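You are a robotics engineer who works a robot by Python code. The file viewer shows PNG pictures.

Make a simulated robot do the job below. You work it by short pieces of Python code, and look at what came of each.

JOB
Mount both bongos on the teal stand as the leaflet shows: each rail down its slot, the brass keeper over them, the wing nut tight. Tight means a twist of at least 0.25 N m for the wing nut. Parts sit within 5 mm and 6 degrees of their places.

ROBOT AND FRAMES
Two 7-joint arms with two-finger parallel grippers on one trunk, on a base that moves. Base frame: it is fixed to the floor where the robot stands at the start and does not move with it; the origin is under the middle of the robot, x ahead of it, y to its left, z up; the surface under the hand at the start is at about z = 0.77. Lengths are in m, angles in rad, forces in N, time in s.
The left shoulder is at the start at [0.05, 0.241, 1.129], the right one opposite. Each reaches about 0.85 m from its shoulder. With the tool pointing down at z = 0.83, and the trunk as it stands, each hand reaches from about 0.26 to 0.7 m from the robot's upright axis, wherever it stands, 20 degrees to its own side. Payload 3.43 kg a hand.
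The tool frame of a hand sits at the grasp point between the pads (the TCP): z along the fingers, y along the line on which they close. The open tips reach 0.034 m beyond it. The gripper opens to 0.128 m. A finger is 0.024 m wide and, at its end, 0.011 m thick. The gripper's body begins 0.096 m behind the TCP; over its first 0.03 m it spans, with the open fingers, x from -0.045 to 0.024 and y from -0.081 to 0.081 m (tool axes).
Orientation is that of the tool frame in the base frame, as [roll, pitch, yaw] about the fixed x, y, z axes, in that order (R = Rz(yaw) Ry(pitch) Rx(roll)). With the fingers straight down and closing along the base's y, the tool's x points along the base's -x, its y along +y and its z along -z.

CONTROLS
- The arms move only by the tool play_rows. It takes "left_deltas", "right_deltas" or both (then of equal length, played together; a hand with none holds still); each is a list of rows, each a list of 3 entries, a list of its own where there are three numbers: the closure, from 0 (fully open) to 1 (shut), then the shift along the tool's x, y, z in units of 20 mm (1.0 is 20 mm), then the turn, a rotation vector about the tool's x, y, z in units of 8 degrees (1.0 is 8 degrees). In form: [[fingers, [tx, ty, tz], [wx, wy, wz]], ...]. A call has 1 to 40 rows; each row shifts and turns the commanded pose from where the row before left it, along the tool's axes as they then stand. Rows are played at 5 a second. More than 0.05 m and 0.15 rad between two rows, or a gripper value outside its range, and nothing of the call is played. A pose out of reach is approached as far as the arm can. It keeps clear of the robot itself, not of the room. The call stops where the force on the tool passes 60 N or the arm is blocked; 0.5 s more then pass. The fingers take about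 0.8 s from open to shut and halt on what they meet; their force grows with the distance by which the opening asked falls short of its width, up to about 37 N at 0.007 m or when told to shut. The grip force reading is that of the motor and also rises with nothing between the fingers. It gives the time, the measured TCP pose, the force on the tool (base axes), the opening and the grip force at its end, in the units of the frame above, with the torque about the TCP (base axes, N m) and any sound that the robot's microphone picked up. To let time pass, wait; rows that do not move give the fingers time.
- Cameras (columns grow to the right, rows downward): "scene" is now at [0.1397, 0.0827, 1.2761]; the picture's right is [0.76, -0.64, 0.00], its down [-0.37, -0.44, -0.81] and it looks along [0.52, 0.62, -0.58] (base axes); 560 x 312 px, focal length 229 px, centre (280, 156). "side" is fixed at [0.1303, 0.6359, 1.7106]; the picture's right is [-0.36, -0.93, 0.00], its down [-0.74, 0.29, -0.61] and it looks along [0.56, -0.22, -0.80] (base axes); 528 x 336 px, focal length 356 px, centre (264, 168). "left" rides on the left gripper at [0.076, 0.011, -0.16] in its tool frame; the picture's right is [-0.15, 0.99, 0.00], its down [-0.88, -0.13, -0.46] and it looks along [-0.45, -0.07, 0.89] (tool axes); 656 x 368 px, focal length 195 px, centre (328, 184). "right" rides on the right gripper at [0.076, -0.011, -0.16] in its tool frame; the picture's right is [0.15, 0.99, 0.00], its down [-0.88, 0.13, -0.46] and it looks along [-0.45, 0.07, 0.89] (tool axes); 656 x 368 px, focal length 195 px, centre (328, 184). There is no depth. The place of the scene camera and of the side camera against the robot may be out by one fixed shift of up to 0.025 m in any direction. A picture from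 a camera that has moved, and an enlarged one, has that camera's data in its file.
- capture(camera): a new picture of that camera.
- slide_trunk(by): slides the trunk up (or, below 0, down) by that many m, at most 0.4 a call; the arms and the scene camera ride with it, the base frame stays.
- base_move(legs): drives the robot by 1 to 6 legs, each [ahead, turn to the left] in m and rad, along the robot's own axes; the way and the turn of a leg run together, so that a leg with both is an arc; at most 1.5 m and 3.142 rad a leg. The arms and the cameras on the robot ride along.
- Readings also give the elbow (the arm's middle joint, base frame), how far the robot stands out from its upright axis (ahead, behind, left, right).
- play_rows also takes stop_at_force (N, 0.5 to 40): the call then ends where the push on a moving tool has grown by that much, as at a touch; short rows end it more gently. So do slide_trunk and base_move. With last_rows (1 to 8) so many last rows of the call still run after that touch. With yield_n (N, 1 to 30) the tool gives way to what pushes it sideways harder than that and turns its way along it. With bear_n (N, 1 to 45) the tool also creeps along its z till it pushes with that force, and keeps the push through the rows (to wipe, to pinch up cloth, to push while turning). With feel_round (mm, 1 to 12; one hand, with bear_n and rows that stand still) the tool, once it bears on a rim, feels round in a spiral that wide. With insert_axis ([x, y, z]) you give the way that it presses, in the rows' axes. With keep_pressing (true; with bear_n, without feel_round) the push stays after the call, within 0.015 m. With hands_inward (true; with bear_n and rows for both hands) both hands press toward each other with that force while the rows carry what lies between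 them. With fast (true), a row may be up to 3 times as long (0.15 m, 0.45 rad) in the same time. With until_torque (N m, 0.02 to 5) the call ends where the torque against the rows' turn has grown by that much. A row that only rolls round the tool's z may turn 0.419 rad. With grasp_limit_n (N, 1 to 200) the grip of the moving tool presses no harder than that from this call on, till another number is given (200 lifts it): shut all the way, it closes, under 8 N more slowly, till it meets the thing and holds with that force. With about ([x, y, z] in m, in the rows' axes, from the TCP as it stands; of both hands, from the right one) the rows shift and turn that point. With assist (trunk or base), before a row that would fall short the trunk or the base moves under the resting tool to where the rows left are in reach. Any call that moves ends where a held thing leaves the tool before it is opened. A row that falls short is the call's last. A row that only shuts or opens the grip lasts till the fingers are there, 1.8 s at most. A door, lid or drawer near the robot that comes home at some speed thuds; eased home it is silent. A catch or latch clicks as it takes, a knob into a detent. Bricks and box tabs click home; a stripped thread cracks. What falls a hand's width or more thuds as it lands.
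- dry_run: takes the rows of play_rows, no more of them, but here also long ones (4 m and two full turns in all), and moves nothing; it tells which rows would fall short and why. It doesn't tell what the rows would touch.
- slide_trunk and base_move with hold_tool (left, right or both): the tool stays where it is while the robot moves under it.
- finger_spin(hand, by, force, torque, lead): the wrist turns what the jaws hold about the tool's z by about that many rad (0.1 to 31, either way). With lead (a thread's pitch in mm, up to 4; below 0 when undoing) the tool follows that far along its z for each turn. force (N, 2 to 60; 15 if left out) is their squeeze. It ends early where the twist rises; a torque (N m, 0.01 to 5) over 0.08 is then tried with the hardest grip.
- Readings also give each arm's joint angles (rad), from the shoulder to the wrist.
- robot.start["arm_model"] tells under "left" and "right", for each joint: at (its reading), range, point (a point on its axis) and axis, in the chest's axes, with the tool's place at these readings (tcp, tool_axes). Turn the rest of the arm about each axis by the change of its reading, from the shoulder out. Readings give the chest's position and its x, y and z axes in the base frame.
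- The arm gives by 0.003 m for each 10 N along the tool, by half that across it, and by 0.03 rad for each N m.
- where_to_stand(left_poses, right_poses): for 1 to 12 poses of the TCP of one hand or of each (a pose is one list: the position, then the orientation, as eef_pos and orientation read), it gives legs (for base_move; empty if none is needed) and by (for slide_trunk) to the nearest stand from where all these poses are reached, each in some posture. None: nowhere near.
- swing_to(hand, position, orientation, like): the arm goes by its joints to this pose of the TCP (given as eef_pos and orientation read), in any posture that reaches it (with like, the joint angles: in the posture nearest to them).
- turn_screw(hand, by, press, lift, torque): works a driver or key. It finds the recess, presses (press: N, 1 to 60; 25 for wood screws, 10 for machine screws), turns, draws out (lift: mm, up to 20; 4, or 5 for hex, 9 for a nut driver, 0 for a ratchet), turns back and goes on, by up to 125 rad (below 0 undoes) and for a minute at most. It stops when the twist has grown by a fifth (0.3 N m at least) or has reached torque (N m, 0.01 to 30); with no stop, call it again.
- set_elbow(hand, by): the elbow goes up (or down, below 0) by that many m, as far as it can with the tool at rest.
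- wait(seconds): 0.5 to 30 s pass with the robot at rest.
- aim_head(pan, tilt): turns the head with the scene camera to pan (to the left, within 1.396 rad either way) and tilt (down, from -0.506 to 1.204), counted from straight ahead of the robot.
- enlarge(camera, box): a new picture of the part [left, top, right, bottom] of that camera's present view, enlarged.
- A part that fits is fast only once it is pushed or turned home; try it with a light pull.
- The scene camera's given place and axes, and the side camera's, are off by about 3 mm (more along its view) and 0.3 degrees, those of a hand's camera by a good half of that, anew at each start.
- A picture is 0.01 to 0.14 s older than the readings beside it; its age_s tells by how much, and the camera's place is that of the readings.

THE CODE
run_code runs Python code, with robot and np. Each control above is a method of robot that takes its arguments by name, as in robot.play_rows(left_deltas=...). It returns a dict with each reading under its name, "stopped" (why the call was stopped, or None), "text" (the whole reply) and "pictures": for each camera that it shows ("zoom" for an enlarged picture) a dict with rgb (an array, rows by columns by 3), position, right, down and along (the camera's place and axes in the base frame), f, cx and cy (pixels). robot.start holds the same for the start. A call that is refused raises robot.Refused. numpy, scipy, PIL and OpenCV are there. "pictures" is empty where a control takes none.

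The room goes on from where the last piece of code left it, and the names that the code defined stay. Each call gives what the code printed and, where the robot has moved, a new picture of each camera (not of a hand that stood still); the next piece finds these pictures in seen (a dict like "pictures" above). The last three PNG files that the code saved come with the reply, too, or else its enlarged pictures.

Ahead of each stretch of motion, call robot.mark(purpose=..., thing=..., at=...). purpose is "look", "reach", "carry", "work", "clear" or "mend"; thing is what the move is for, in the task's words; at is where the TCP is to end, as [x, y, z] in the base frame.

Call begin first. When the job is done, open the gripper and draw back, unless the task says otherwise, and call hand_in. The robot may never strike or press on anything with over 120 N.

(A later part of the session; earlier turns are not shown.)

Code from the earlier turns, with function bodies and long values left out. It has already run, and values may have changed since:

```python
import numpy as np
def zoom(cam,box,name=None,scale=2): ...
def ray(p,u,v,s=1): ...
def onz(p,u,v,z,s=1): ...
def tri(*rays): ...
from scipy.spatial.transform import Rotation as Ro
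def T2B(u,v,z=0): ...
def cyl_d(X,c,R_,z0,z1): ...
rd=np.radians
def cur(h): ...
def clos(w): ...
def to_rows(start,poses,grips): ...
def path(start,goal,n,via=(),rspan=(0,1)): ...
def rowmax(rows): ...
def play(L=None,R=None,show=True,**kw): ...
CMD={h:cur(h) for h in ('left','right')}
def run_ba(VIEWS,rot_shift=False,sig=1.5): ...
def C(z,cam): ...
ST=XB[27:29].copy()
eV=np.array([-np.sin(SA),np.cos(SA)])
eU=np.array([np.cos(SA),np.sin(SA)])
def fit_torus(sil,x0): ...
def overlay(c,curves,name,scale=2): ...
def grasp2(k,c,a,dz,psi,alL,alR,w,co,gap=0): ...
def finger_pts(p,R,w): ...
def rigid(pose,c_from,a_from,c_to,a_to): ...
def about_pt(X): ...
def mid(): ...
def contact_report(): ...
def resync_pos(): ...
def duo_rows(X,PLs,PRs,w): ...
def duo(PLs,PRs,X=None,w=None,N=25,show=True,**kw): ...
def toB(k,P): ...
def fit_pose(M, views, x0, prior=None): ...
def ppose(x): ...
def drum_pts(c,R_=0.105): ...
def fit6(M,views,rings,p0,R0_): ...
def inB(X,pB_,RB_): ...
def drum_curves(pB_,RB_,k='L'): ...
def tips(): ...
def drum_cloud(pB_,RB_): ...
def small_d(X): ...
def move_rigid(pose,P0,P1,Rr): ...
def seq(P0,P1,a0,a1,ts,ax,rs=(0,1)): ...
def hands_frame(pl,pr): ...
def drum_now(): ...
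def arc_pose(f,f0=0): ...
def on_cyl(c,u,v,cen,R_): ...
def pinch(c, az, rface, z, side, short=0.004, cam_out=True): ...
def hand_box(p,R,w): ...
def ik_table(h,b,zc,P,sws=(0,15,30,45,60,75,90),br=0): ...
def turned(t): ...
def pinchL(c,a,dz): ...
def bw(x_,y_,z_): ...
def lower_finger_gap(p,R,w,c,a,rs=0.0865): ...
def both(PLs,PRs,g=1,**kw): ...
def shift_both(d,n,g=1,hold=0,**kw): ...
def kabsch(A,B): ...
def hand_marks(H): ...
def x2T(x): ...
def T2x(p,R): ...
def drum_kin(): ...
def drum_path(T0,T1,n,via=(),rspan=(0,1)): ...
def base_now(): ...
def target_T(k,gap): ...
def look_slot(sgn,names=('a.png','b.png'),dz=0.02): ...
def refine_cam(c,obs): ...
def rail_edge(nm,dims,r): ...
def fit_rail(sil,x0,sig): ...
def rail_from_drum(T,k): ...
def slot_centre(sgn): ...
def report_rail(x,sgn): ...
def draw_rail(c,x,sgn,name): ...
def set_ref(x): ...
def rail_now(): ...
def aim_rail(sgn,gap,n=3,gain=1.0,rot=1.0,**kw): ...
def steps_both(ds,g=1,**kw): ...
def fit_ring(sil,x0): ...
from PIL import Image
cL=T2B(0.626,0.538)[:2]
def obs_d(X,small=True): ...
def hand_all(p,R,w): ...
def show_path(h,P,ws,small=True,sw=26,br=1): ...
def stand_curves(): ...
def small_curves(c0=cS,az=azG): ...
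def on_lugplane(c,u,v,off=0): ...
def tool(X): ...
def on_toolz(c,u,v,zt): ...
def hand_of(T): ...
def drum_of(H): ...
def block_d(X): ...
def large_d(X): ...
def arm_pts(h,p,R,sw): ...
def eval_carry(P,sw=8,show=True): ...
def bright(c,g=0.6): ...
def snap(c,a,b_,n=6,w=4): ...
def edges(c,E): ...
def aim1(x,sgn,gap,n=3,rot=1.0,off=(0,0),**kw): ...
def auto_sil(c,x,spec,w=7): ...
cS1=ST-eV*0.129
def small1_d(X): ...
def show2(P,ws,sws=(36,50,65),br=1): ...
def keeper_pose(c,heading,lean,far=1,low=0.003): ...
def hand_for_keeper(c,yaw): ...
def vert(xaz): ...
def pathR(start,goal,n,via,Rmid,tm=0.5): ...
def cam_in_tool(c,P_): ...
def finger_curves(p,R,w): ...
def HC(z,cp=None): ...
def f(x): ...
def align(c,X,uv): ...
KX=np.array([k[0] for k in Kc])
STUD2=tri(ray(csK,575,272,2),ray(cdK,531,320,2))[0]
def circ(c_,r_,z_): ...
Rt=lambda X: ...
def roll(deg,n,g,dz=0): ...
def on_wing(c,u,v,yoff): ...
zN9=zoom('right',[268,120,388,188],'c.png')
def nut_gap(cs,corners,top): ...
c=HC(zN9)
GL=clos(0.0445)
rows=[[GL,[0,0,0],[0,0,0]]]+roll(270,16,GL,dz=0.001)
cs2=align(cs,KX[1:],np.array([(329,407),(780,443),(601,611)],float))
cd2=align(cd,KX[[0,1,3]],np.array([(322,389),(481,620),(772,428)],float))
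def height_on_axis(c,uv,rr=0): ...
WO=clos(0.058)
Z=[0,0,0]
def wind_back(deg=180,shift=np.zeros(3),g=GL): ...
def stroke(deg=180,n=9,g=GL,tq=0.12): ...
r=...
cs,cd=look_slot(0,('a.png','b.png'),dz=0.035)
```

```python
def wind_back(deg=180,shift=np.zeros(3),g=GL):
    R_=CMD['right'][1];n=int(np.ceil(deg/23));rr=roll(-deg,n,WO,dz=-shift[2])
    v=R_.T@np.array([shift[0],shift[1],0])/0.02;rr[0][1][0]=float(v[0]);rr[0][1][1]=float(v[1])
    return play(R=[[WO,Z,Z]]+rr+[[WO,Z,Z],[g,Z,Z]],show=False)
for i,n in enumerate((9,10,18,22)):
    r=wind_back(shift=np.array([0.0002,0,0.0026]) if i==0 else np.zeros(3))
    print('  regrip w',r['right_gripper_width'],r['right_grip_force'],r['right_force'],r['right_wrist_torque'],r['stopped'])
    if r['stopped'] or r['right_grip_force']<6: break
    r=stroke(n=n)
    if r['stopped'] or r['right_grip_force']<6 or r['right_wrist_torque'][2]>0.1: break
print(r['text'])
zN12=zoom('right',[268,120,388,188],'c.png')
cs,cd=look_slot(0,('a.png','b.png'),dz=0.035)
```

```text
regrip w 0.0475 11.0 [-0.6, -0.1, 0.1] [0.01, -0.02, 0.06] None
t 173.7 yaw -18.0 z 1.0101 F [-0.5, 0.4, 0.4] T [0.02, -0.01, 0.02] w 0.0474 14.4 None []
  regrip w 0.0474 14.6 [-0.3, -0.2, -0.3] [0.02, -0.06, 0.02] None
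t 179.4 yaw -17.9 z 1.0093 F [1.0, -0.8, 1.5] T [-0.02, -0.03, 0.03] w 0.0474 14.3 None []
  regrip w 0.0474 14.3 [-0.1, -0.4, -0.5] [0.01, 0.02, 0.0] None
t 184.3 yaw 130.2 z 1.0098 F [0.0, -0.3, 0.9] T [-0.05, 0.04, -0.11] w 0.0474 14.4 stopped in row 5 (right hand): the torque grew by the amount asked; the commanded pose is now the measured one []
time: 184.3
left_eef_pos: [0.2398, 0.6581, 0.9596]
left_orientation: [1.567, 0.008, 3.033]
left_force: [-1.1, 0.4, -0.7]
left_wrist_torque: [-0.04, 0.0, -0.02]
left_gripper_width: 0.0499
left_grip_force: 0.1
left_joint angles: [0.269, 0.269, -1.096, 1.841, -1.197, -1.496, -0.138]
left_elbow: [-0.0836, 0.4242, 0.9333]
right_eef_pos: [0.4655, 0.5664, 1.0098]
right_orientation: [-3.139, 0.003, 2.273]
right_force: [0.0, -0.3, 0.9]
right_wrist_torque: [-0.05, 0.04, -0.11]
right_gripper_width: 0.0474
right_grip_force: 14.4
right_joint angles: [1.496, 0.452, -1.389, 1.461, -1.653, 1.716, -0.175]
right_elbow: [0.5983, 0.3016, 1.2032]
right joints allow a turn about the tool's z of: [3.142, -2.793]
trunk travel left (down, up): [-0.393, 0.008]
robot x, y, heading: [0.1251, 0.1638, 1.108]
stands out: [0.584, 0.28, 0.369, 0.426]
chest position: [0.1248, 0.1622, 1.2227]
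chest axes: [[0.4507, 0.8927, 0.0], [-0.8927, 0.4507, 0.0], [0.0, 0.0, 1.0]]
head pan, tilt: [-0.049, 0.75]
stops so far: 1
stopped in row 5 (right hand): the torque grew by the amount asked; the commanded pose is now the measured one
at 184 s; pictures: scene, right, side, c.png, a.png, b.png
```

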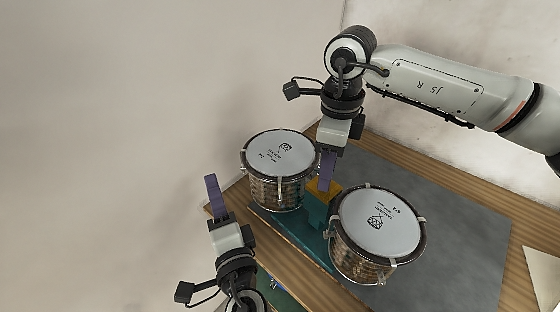

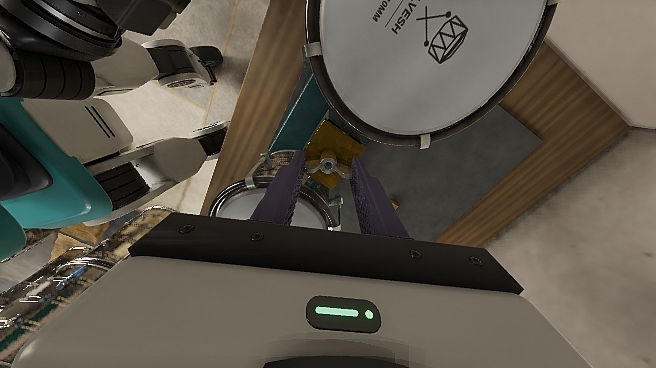

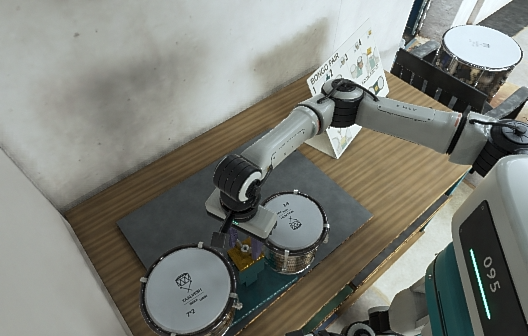

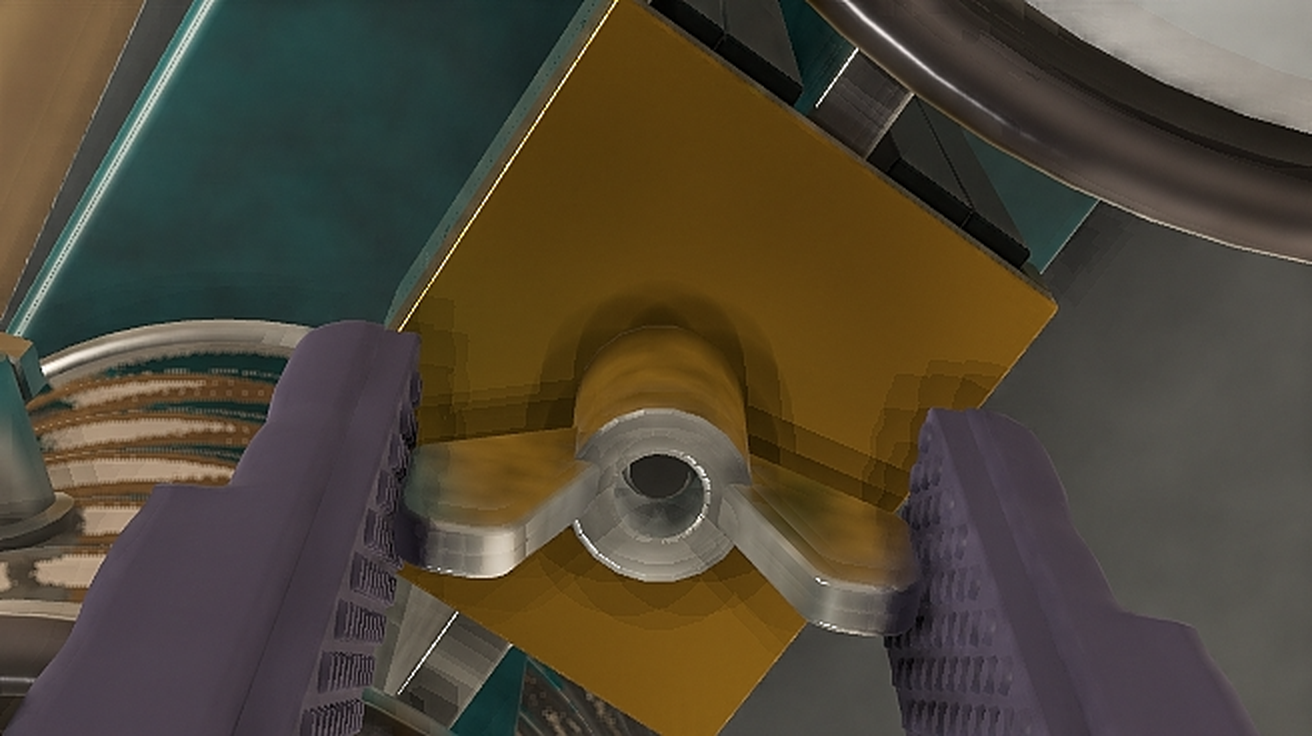

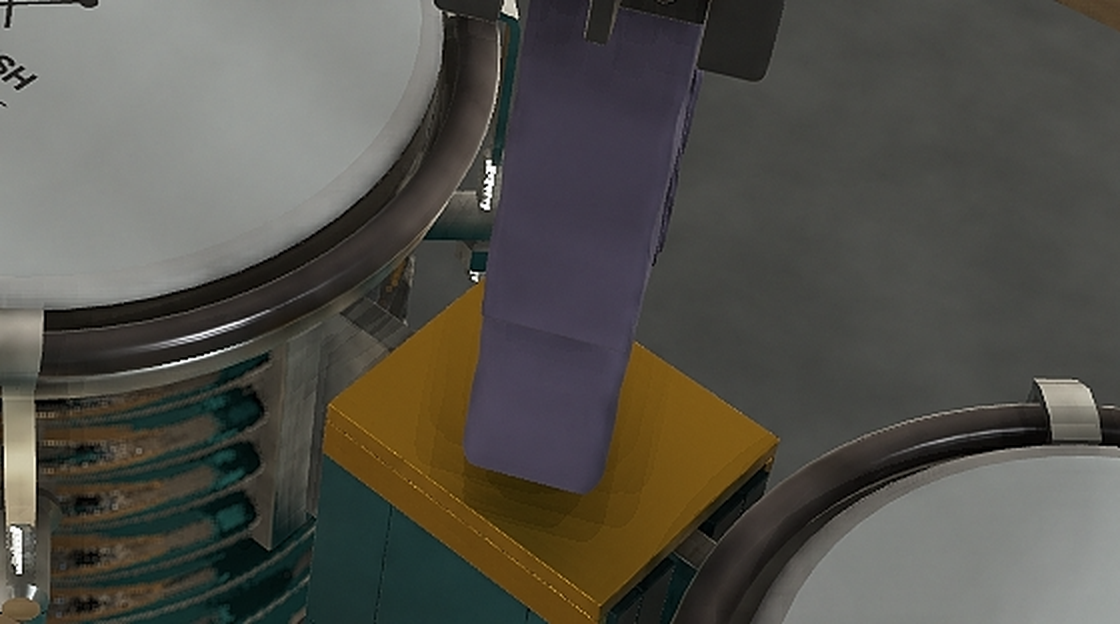

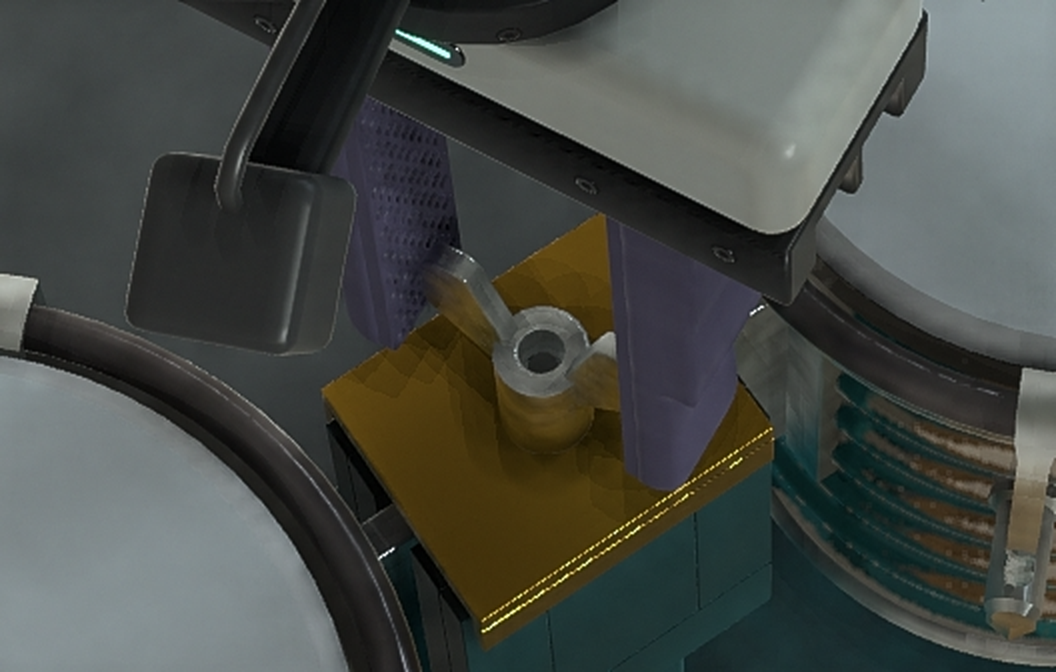

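```python
r=play(R=[[1,Z,Z],[1,Z,Z]],show=False);print(r['right_wrist_torque'],r['right_force'],r['right_gripper_width'],r['right_grip_force'],np.degrees(r['right_orientation'][2]))
t0=r['right_wrist_torque'][2]
tq=float(np.clip(0.42-t0,0.35,0.55));print('until',tq)
r=play(R=roll(60,40,1),until_torque=tq);print(np.degrees(r['right_orientation'][2]))
zN13=zoom('right',[268,120,388,188],'c.png')
cs,cd=look_slot(0,('a.png','b.png'),dz=0.035)
```

```text
[0.02, 0.01, 0.03] [-0.8, -0.6, 0.2] 0.0467 35.7 130.34789839226227
until 0.39
time: 190.4
right_eef_pos: [0.4655, 0.5664, 1.0098]
right_orientation: [-3.14, 0.003, 2.025]
right_force: [-0.8, -0.1, -0.6]
right_wrist_torque: [0.2, -0.17, -0.26]
right_gripper_width: 0.0467
right_grip_force: 35.4
right_joint angles: [1.492, 0.452, -1.382, 1.463, -1.656, 1.719, 0.077]
right_elbow: [0.5991, 0.2997, 1.204]
right joints allow a turn about the tool's z of: [2.967, -2.967]
robot x, y, heading: [0.1251, 0.1638, 1.108]
chest position: [0.1248, 0.1622, 1.2227]
stops so far: 1
stopped in row 11 (right hand): the torque grew by the amount asked; the commanded pose is now the measured one
right meas-cmd [0. 0. 0.] rot [0. 0. 0.]
116.0239535139917
at 190 s; pictures: scene, right, side, c.png, a.png, b.png
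```

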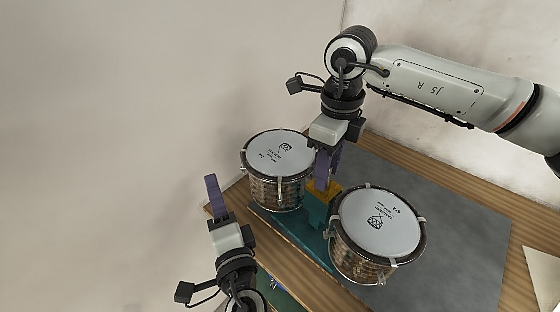

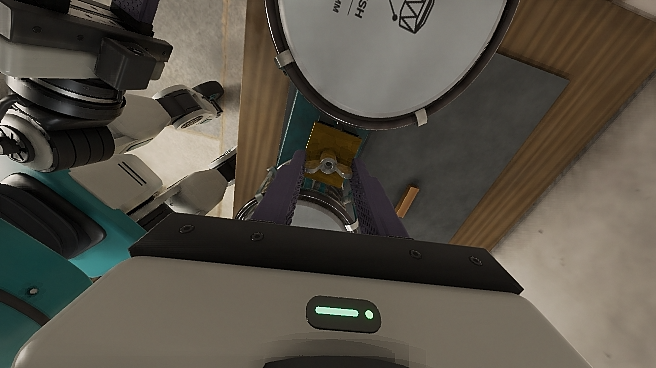

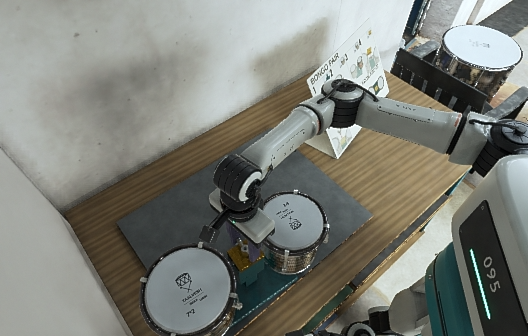

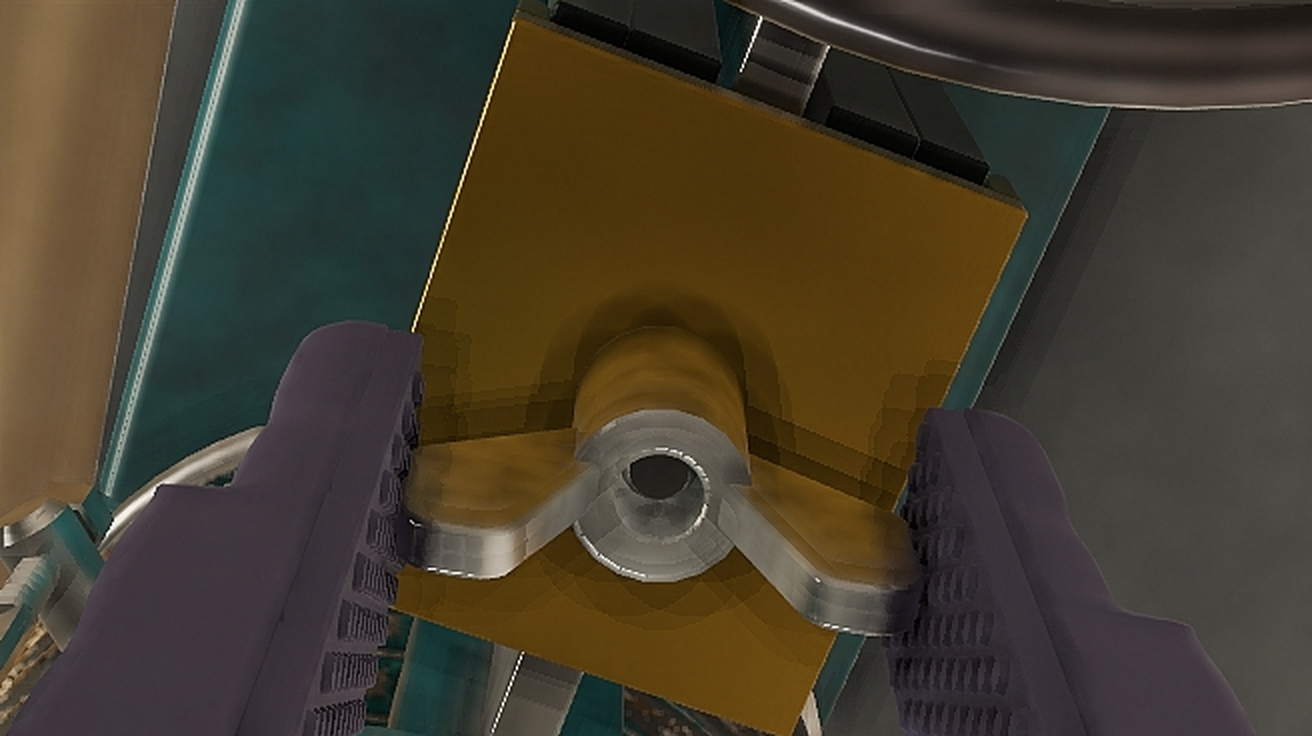

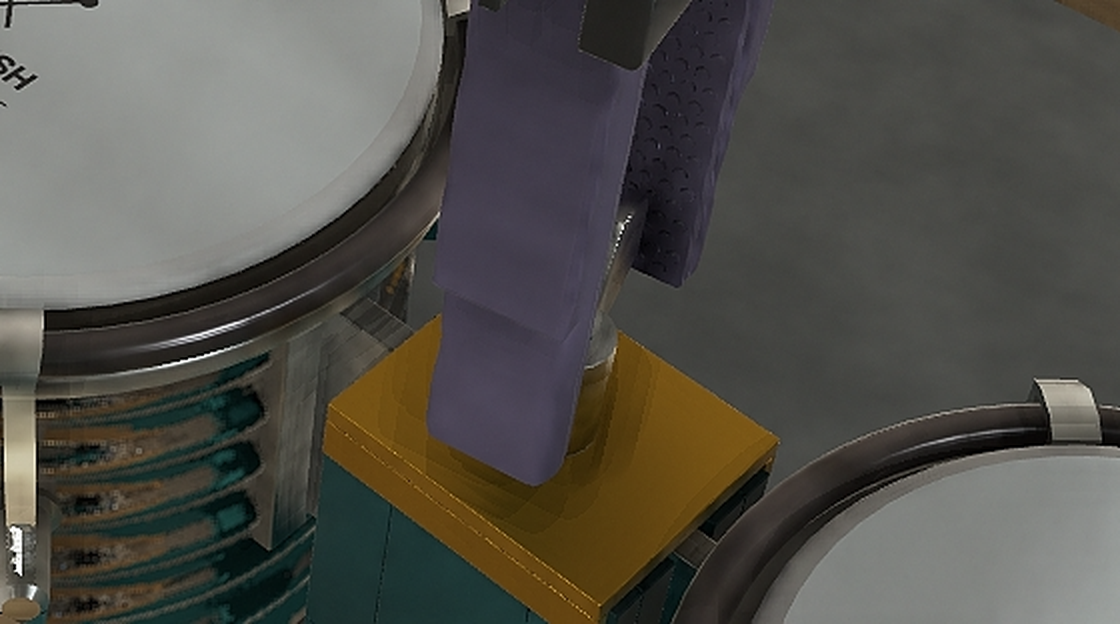

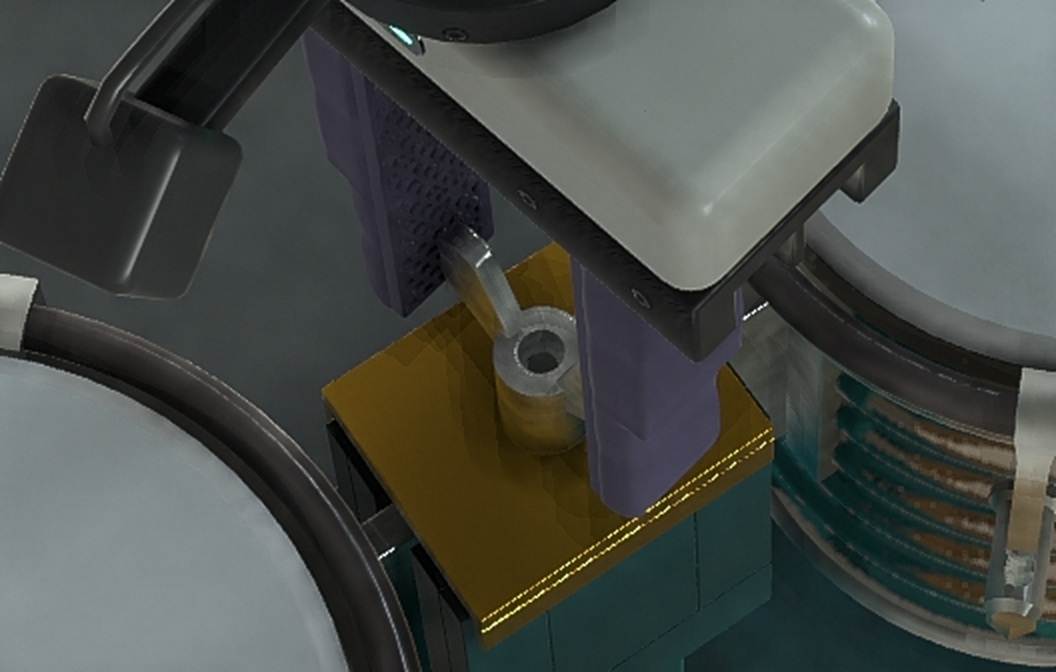

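```python
r=play(R=roll(5,4,1)+[[1,Z,Z]]*2,until_torque=1.0);print(np.degrees(r['right_orientation'][2]))
zN14=zoom('right',[268,120,388,188],'c.png')
```

```text
time: 192.5
right_eef_pos: [0.4655, 0.5664, 1.0097]
right_orientation: [3.139, 0.001, 1.958]
right_force: [-0.1, 0.3, -0.4]
right_mean force: [0.38, 0.13, 0.22]
right_wrist_torque: [-0.04, 0.18, 0.33]
right_gripper_width: 0.0467
right_grip_force: 35.4
right_joint angles: [1.491, 0.454, -1.381, 1.466, -1.66, 1.719, 0.145]
right_elbow: [0.5991, 0.2997, 1.204]
right joints allow a turn about the tool's z of: [2.793, -3.142]
robot x, y, heading: [0.1251, 0.1638, 1.108]
chest position: [0.1248, 0.1622, 1.2227]
stops so far: 1
right meas-cmd [ 0.      0.     -0.0001] rot [ 0.2  -0.16  1.16]
112.18513628661519
at 193 s; pictures: scene, right, side, c.png
```

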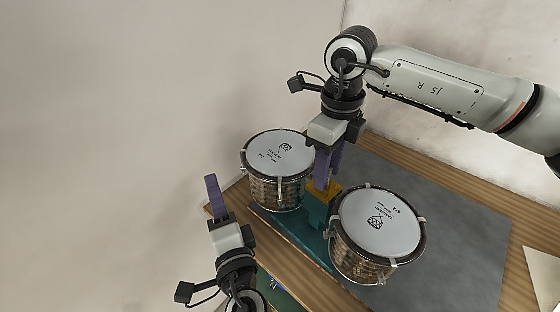

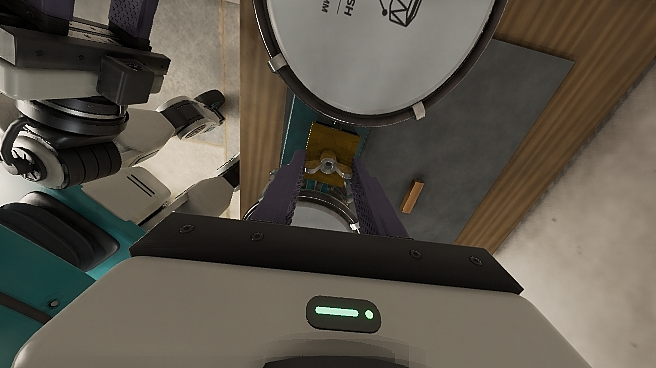

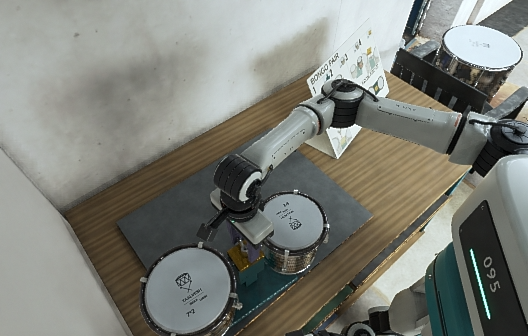

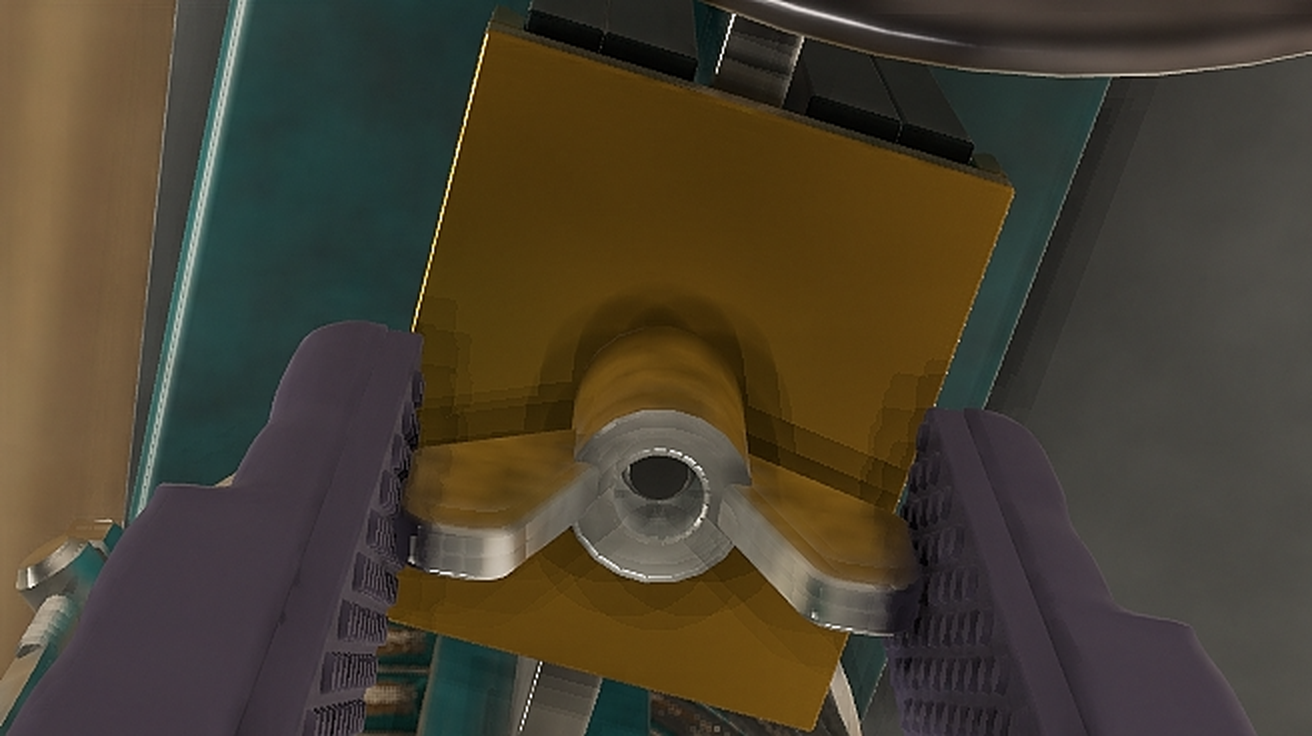

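```python
r=play(R=roll(8,5,1)+[[1,Z,Z]]*2,until_torque=0.35);print(np.degrees(r['right_orientation'][2]))
zN15=zoom('right',[268,120,388,188],'c.png')
cs,cd=look_slot(0,('a.png','b.png'),dz=0.035)
```

```text
time: 194.4
right_eef_pos: [0.4654, 0.5667, 1.0097]
right_orientation: [3.137, 0.002, 1.866]
right_force: [0.7, 0.6, 1.2]
right_wrist_torque: [-0.16, 0.24, -0.11]
right_gripper_width: 0.0467
right_grip_force: 35.2
right_joint angles: [1.489, 0.454, -1.379, 1.466, -1.663, 1.719, 0.236]
right_elbow: [0.5981, 0.2967, 1.2014]
right joints allow a turn about the tool's z of: [2.793, -3.142]
robot x, y, heading: [0.1251, 0.1638, 1.108]
chest position: [0.1247, 0.1622, 1.2226]
stops so far: 1
stopped in row 4 (right hand): the torque grew by the amount asked; the commanded pose is now the measured one
right meas-cmd [0. 0. 0.] rot [0. 0. 0.]
106.91392457141163
at 194 s; pictures: scene, right, side, c.png, a.png, b.png
```

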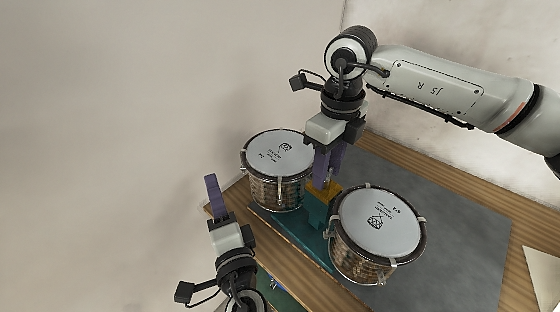

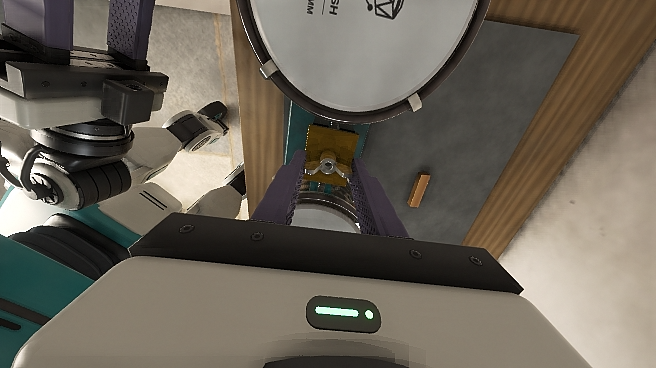

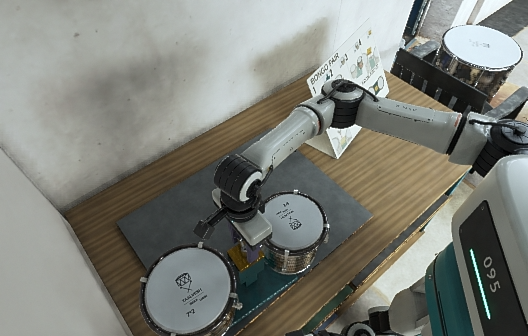

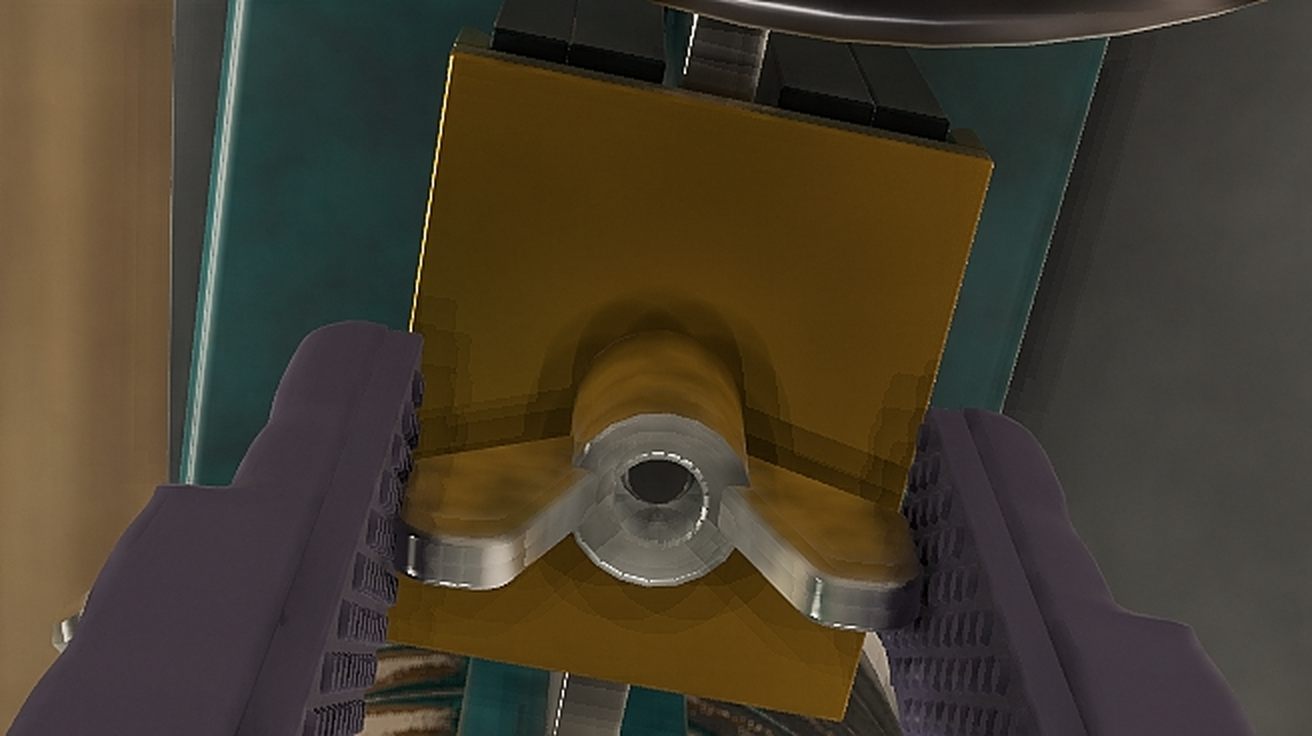

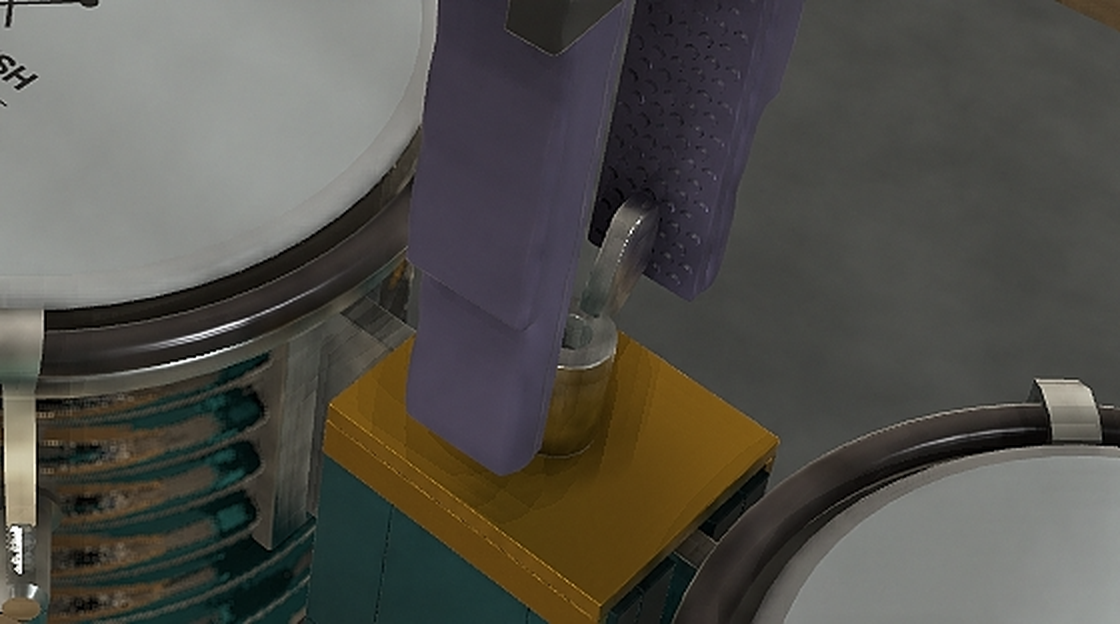

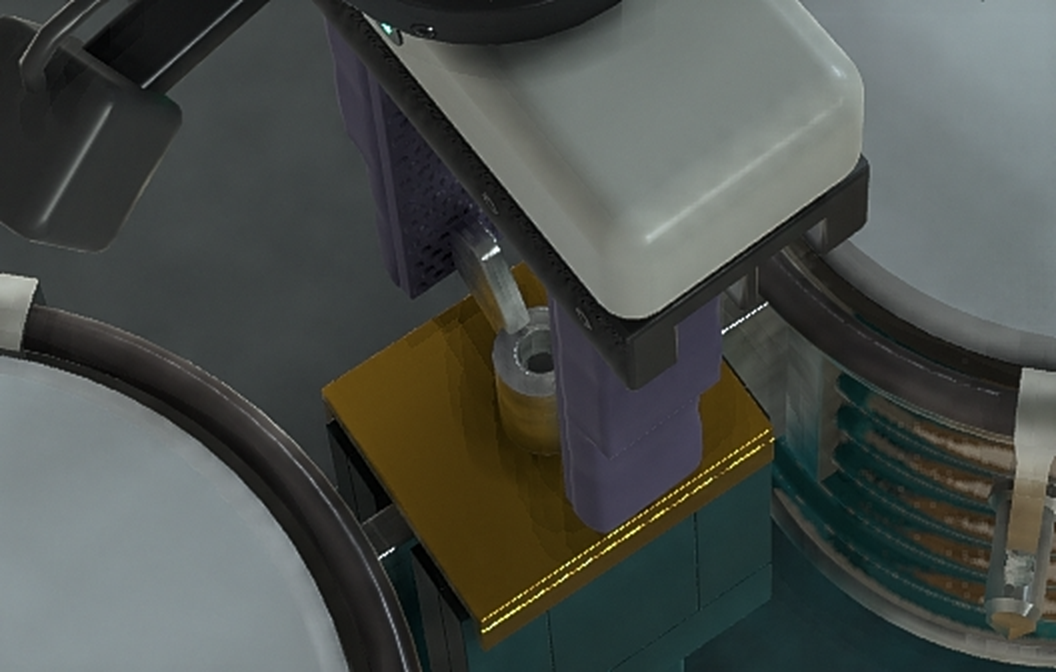

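```python
s=CMD['right'];b,zc=base_now()
Rl=Ro.from_rotvec(np.cross([0,0,-1.],[np.cos(rd(60)),np.sin(rd(60)),0])*rd(20)).as_matrix()@s[1]
END=(T2B(0.78,0.20,1.09),Rl)
P=path(s,END,11,via=[s[0]+np.array([0,0,0.06]),s[0]+np.array([0,0,0.10])],rspan=(0.25,1))
ws=[0.064,0.066,0.075,0.085,0.095]+[0.1]*6
show2(P,ws,sws=(70,80,90))
nutd=min(cyl_d(hand_all(p_,R_,w),STUD2[:2],0.0255,0.95,1.001).min() for (p_,R_),w in zip(P,ws));print('nut clear',nutd)
rows=to_rows(s,[s]+P,[clos(0.064)]+[clos(w) for w in ws]);t=robot.dry_run(right_deltas=rows)['text'];print(t,rowmax(rows))
if t.startswith('every row') and nutd>0.005:
    robot.mark(purpose='clear',thing='wing nut',at=list(map(float,END[0])))
    r=play(R=rows)
    cs,cd=look_slot(0,('a.png','b.png'),dz=0.02)
    zL=zoom('side',[300,20,400,140],'c.png')
```

```text
[0.618 0.395 1.018] {'blk': 0.031, 'S': 0.035} (np.float64(0.481), array([0.15, 0.27, 0.39]), array([ 1.5 ,  0.45, -1.36,  1.46, -1.66,  1.74,  0.23]))
[0.618 0.395 1.03 ] {'blk': 0.037, 'L': 0.041} (np.float64(0.481), array([0.13, 0.25, 0.37]), array([ 1.52,  0.45, -1.36,  1.46, -1.64,  1.76,  0.23]))
[0.619 0.393 1.044] {'blk': 0.05, 'S': 0.051} (np.float64(0.482), array([0.11, 0.23, 0.35]), array([ 1.55,  0.45, -1.35,  1.45, -1.62,  1.78,  0.23]))
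[0.623 0.389 1.06 ] {'S': 0.061, 'blk': 0.062} (np.float64(0.475), array([0.1 , 0.22, 0.34]), array([ 1.57,  0.48, -1.34,  1.49, -1.62,  1.79,  0.24]))
[0.631 0.379 1.074] {'S': 0.068, 'blk': 0.071} (np.float64(0.461), array([0.09, 0.22, 0.34]), array([ 1.59,  0.53, -1.32,  1.56, -1.64,  1.79,  0.26]))
[0.647 0.36  1.085] {'S': 0.073, 'blk': 0.078} (np.float64(0.443), array([0.1 , 0.23, 0.36]), array([ 1.6 ,  0.61, -1.31,  1.65, -1.66,  1.78,  0.25]))
[0.669 0.333 1.092] {'S': 0.077, 'blk': 0.089} (np.float64(0.424), array([0.11, 0.25, 0.38]), array([ 1.61,  0.73, -1.3 ,  1.74, -1.67,  1.76,  0.22]))
[0.698 0.298 1.095] {'S': 0.077, 'blk': 0.111} (np.float64(0.406), array([0.15, 0.28, 0.42]), array([ 1.61,  0.88, -1.3 ,  1.82, -1.69,  1.72,  0.15]))
[0.73  0.26  1.094] {'S': 0.075, 'blk': 0.133} (np.float64(0.395), array([0.2 , 0.34, 0.48]), array([ 1.6 ,  1.03, -1.3 ,  1.87, -1.7 ,  1.67,  0.05]))
[0.759 0.225 1.092] {'S': 0.073, 'blk': 0.163} (np.float64(0.391), array([0.25, 0.39, 0.53]), array([ 1.59,  1.16, -1.3 ,  1.89, -1.71,  1.62, -0.06]))
[0.78 0.2  1.09] {'S': 0.082, 'blk': 0.188} (np.float64(0.392), array([0.29, 0.43, 0.58]), array([ 1.58,  1.24, -1.29,  1.88, -1.71,  1.57, -0.14]))
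nut clear 0.006202036361078144
every row is in reach (np.float64(0.049520741184033226), np.float64(0.057862470966088354))
time: 197.7
right_eef_pos: [0.6788, 0.4332, 1.0893]
right_orientation: [2.879, -0.24, 1.906]
right_force: [0.2, -0.5, 0.9]
right_wrist_torque: [0.02, -0.02, 0.01]
right_gripper_width: 0.0999
right_grip_force: 0.1
right_joint angles: [1.506, 1.234, -1.208, 1.881, -1.719, 1.588, -0.154]
right_elbow: [0.6731, 0.0791, 1.2222]
right joints allow a turn about the tool's z of: [3.142, -2.793]
robot x, y, heading: [0.1251, 0.1638, 1.108]
chest position: [0.1248, 0.1621, 1.2227]
stops so far: 1
right meas-cmd [-0.0012  0.002  -0.0007] rot [0.3  0.2  0.57]
at 198 s; pictures: scene, right, side, a.png, b.png, c.png
```

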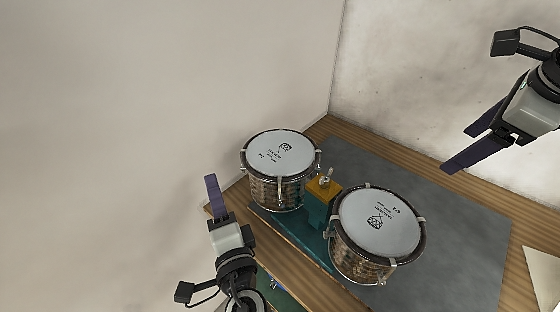

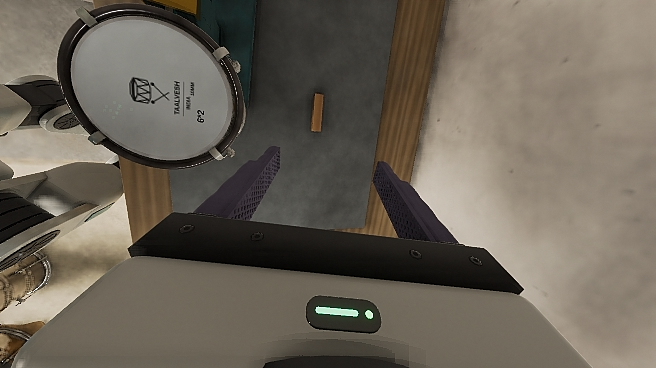

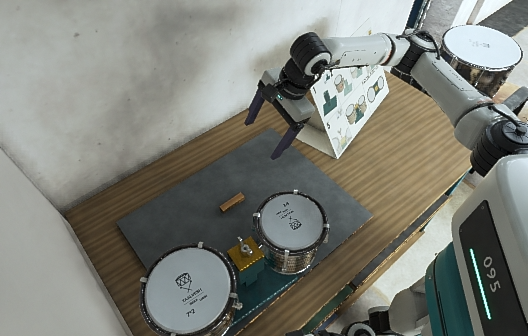

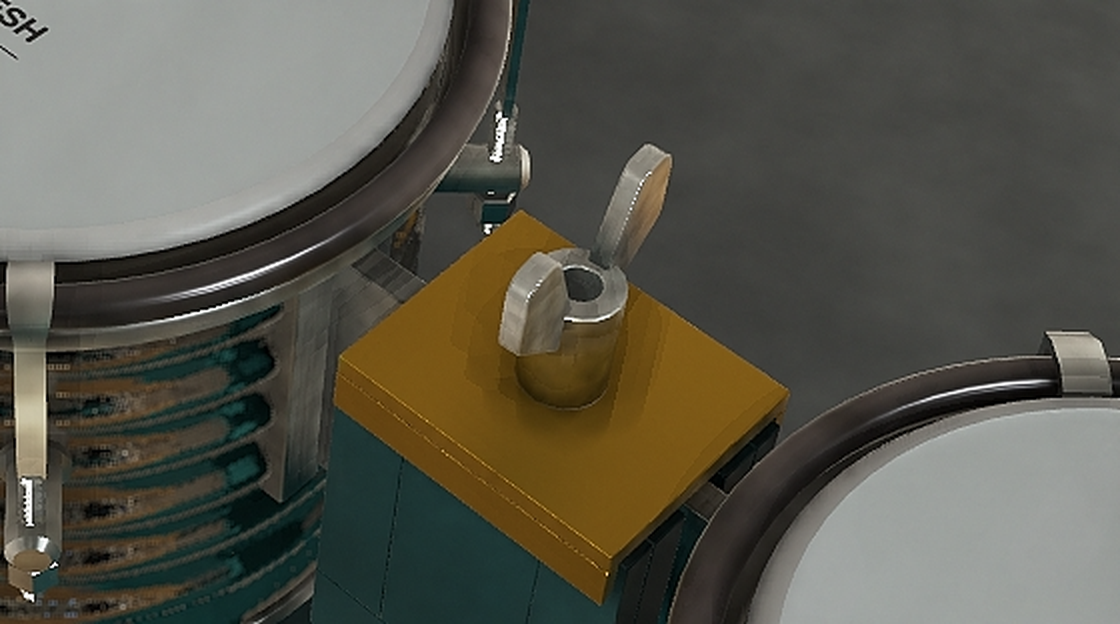

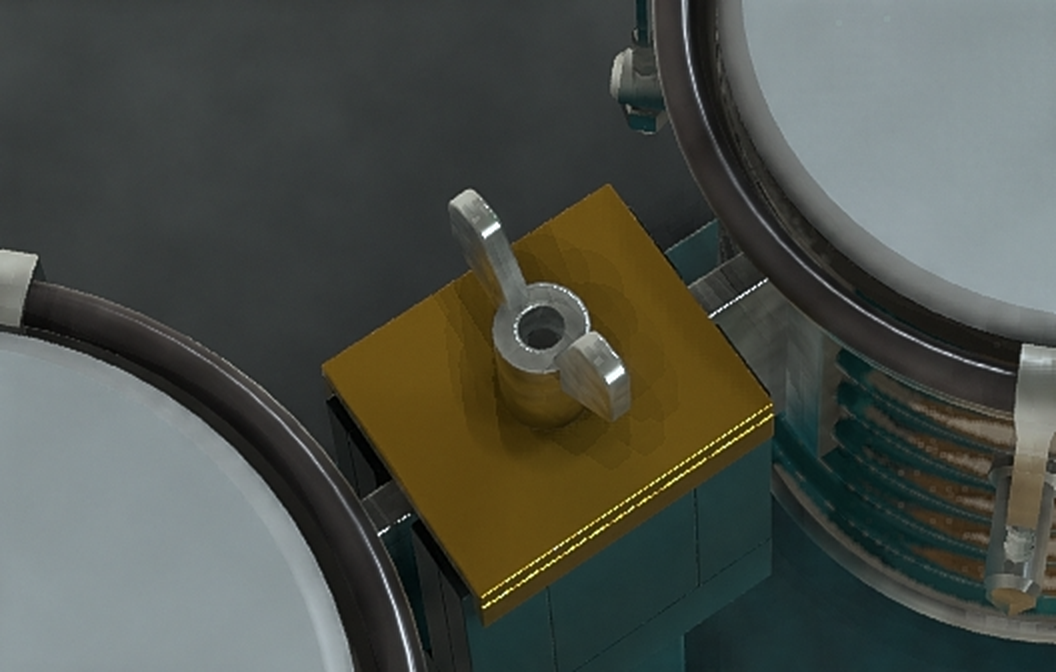

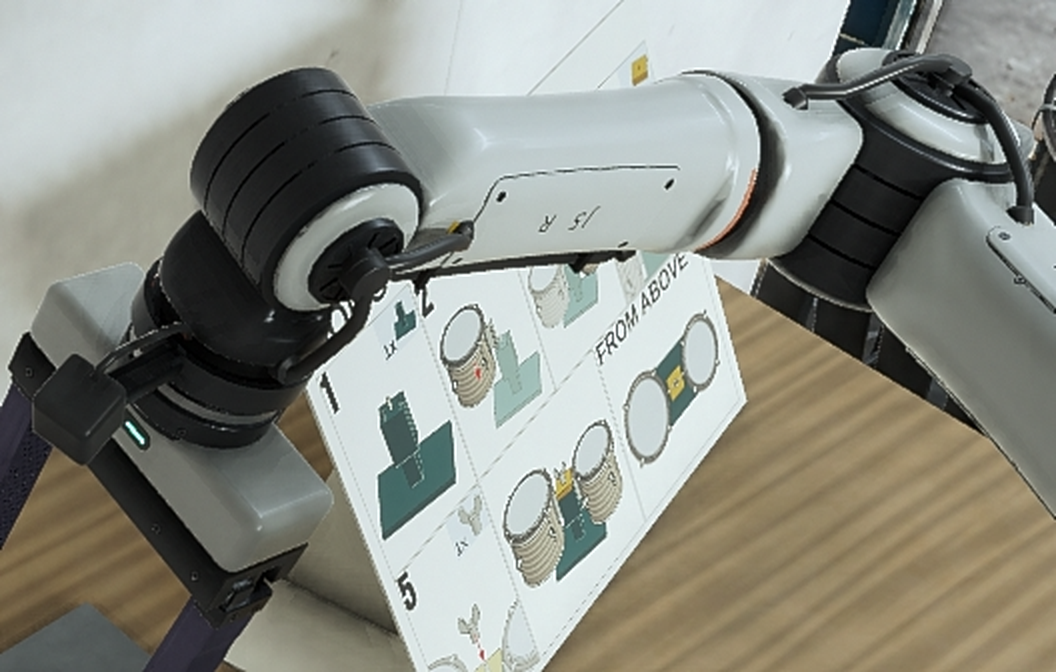

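```python
Kc2=[tri(ray(cs,*a,2),ray(cd,*b_,2))[0] for a,b_ in (((521,210),(322,365)),((339,357),(481,595)),((789,391),(609,184)),((611,559),(772,404)))]
for k in Kc2: print('keeper corner back,left,z',((k[:2]-ST)@eU).round(4),((k[:2]-ST)@eV).round(4),k[2].round(4))
top=tri(ray(cs,582,284,2),ray(cd,541,326,2))[0];print('hub top over keeper',top[2]-np.mean(Kc2,0)[2],'off axis',np.linalg.norm(top[:2]-ST))
for h,w in (('left',0.05),('right',0.1)):
    X=hand_all(*cur(h),w);print(h,'clear of the bongos',min(large_d(X).min(),small1_d(X).min()).round(3))
a0=robot.start['pictures']['side']['rgb'];a1=robot.capture(camera='side')['pictures']['side']['rgb']
Image.fromarray(np.vstack([a0,a1])).resize((1056,1344),Image.LANCZOS).save('a.png')
t_=np.linspace(0,2*np.pi,90);zf=C(zoom('side',[130,170,350,336]),'side')
overlay(zf,[(circ(cL,0.1005,0.966),(255,0,0)),(circ(cS1,0.0865,0.966),(255,0,0))],'b.png')
```

```text
keeper corner back,left,z 0.0279 0.0327 0.9537
keeper corner back,left,z -0.0272 0.0328 0.9533
keeper corner back,left,z 0.0273 -0.0324 0.9542
keeper corner back,left,z -0.0274 -0.0322 0.9531
hub top over keeper 0.025844240398852247 off axis 0.0002646785177950611
left clear of the bongos 0.075
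right clear of the bongos 0.081
at 198 s; pictures: a.png, b.png
```

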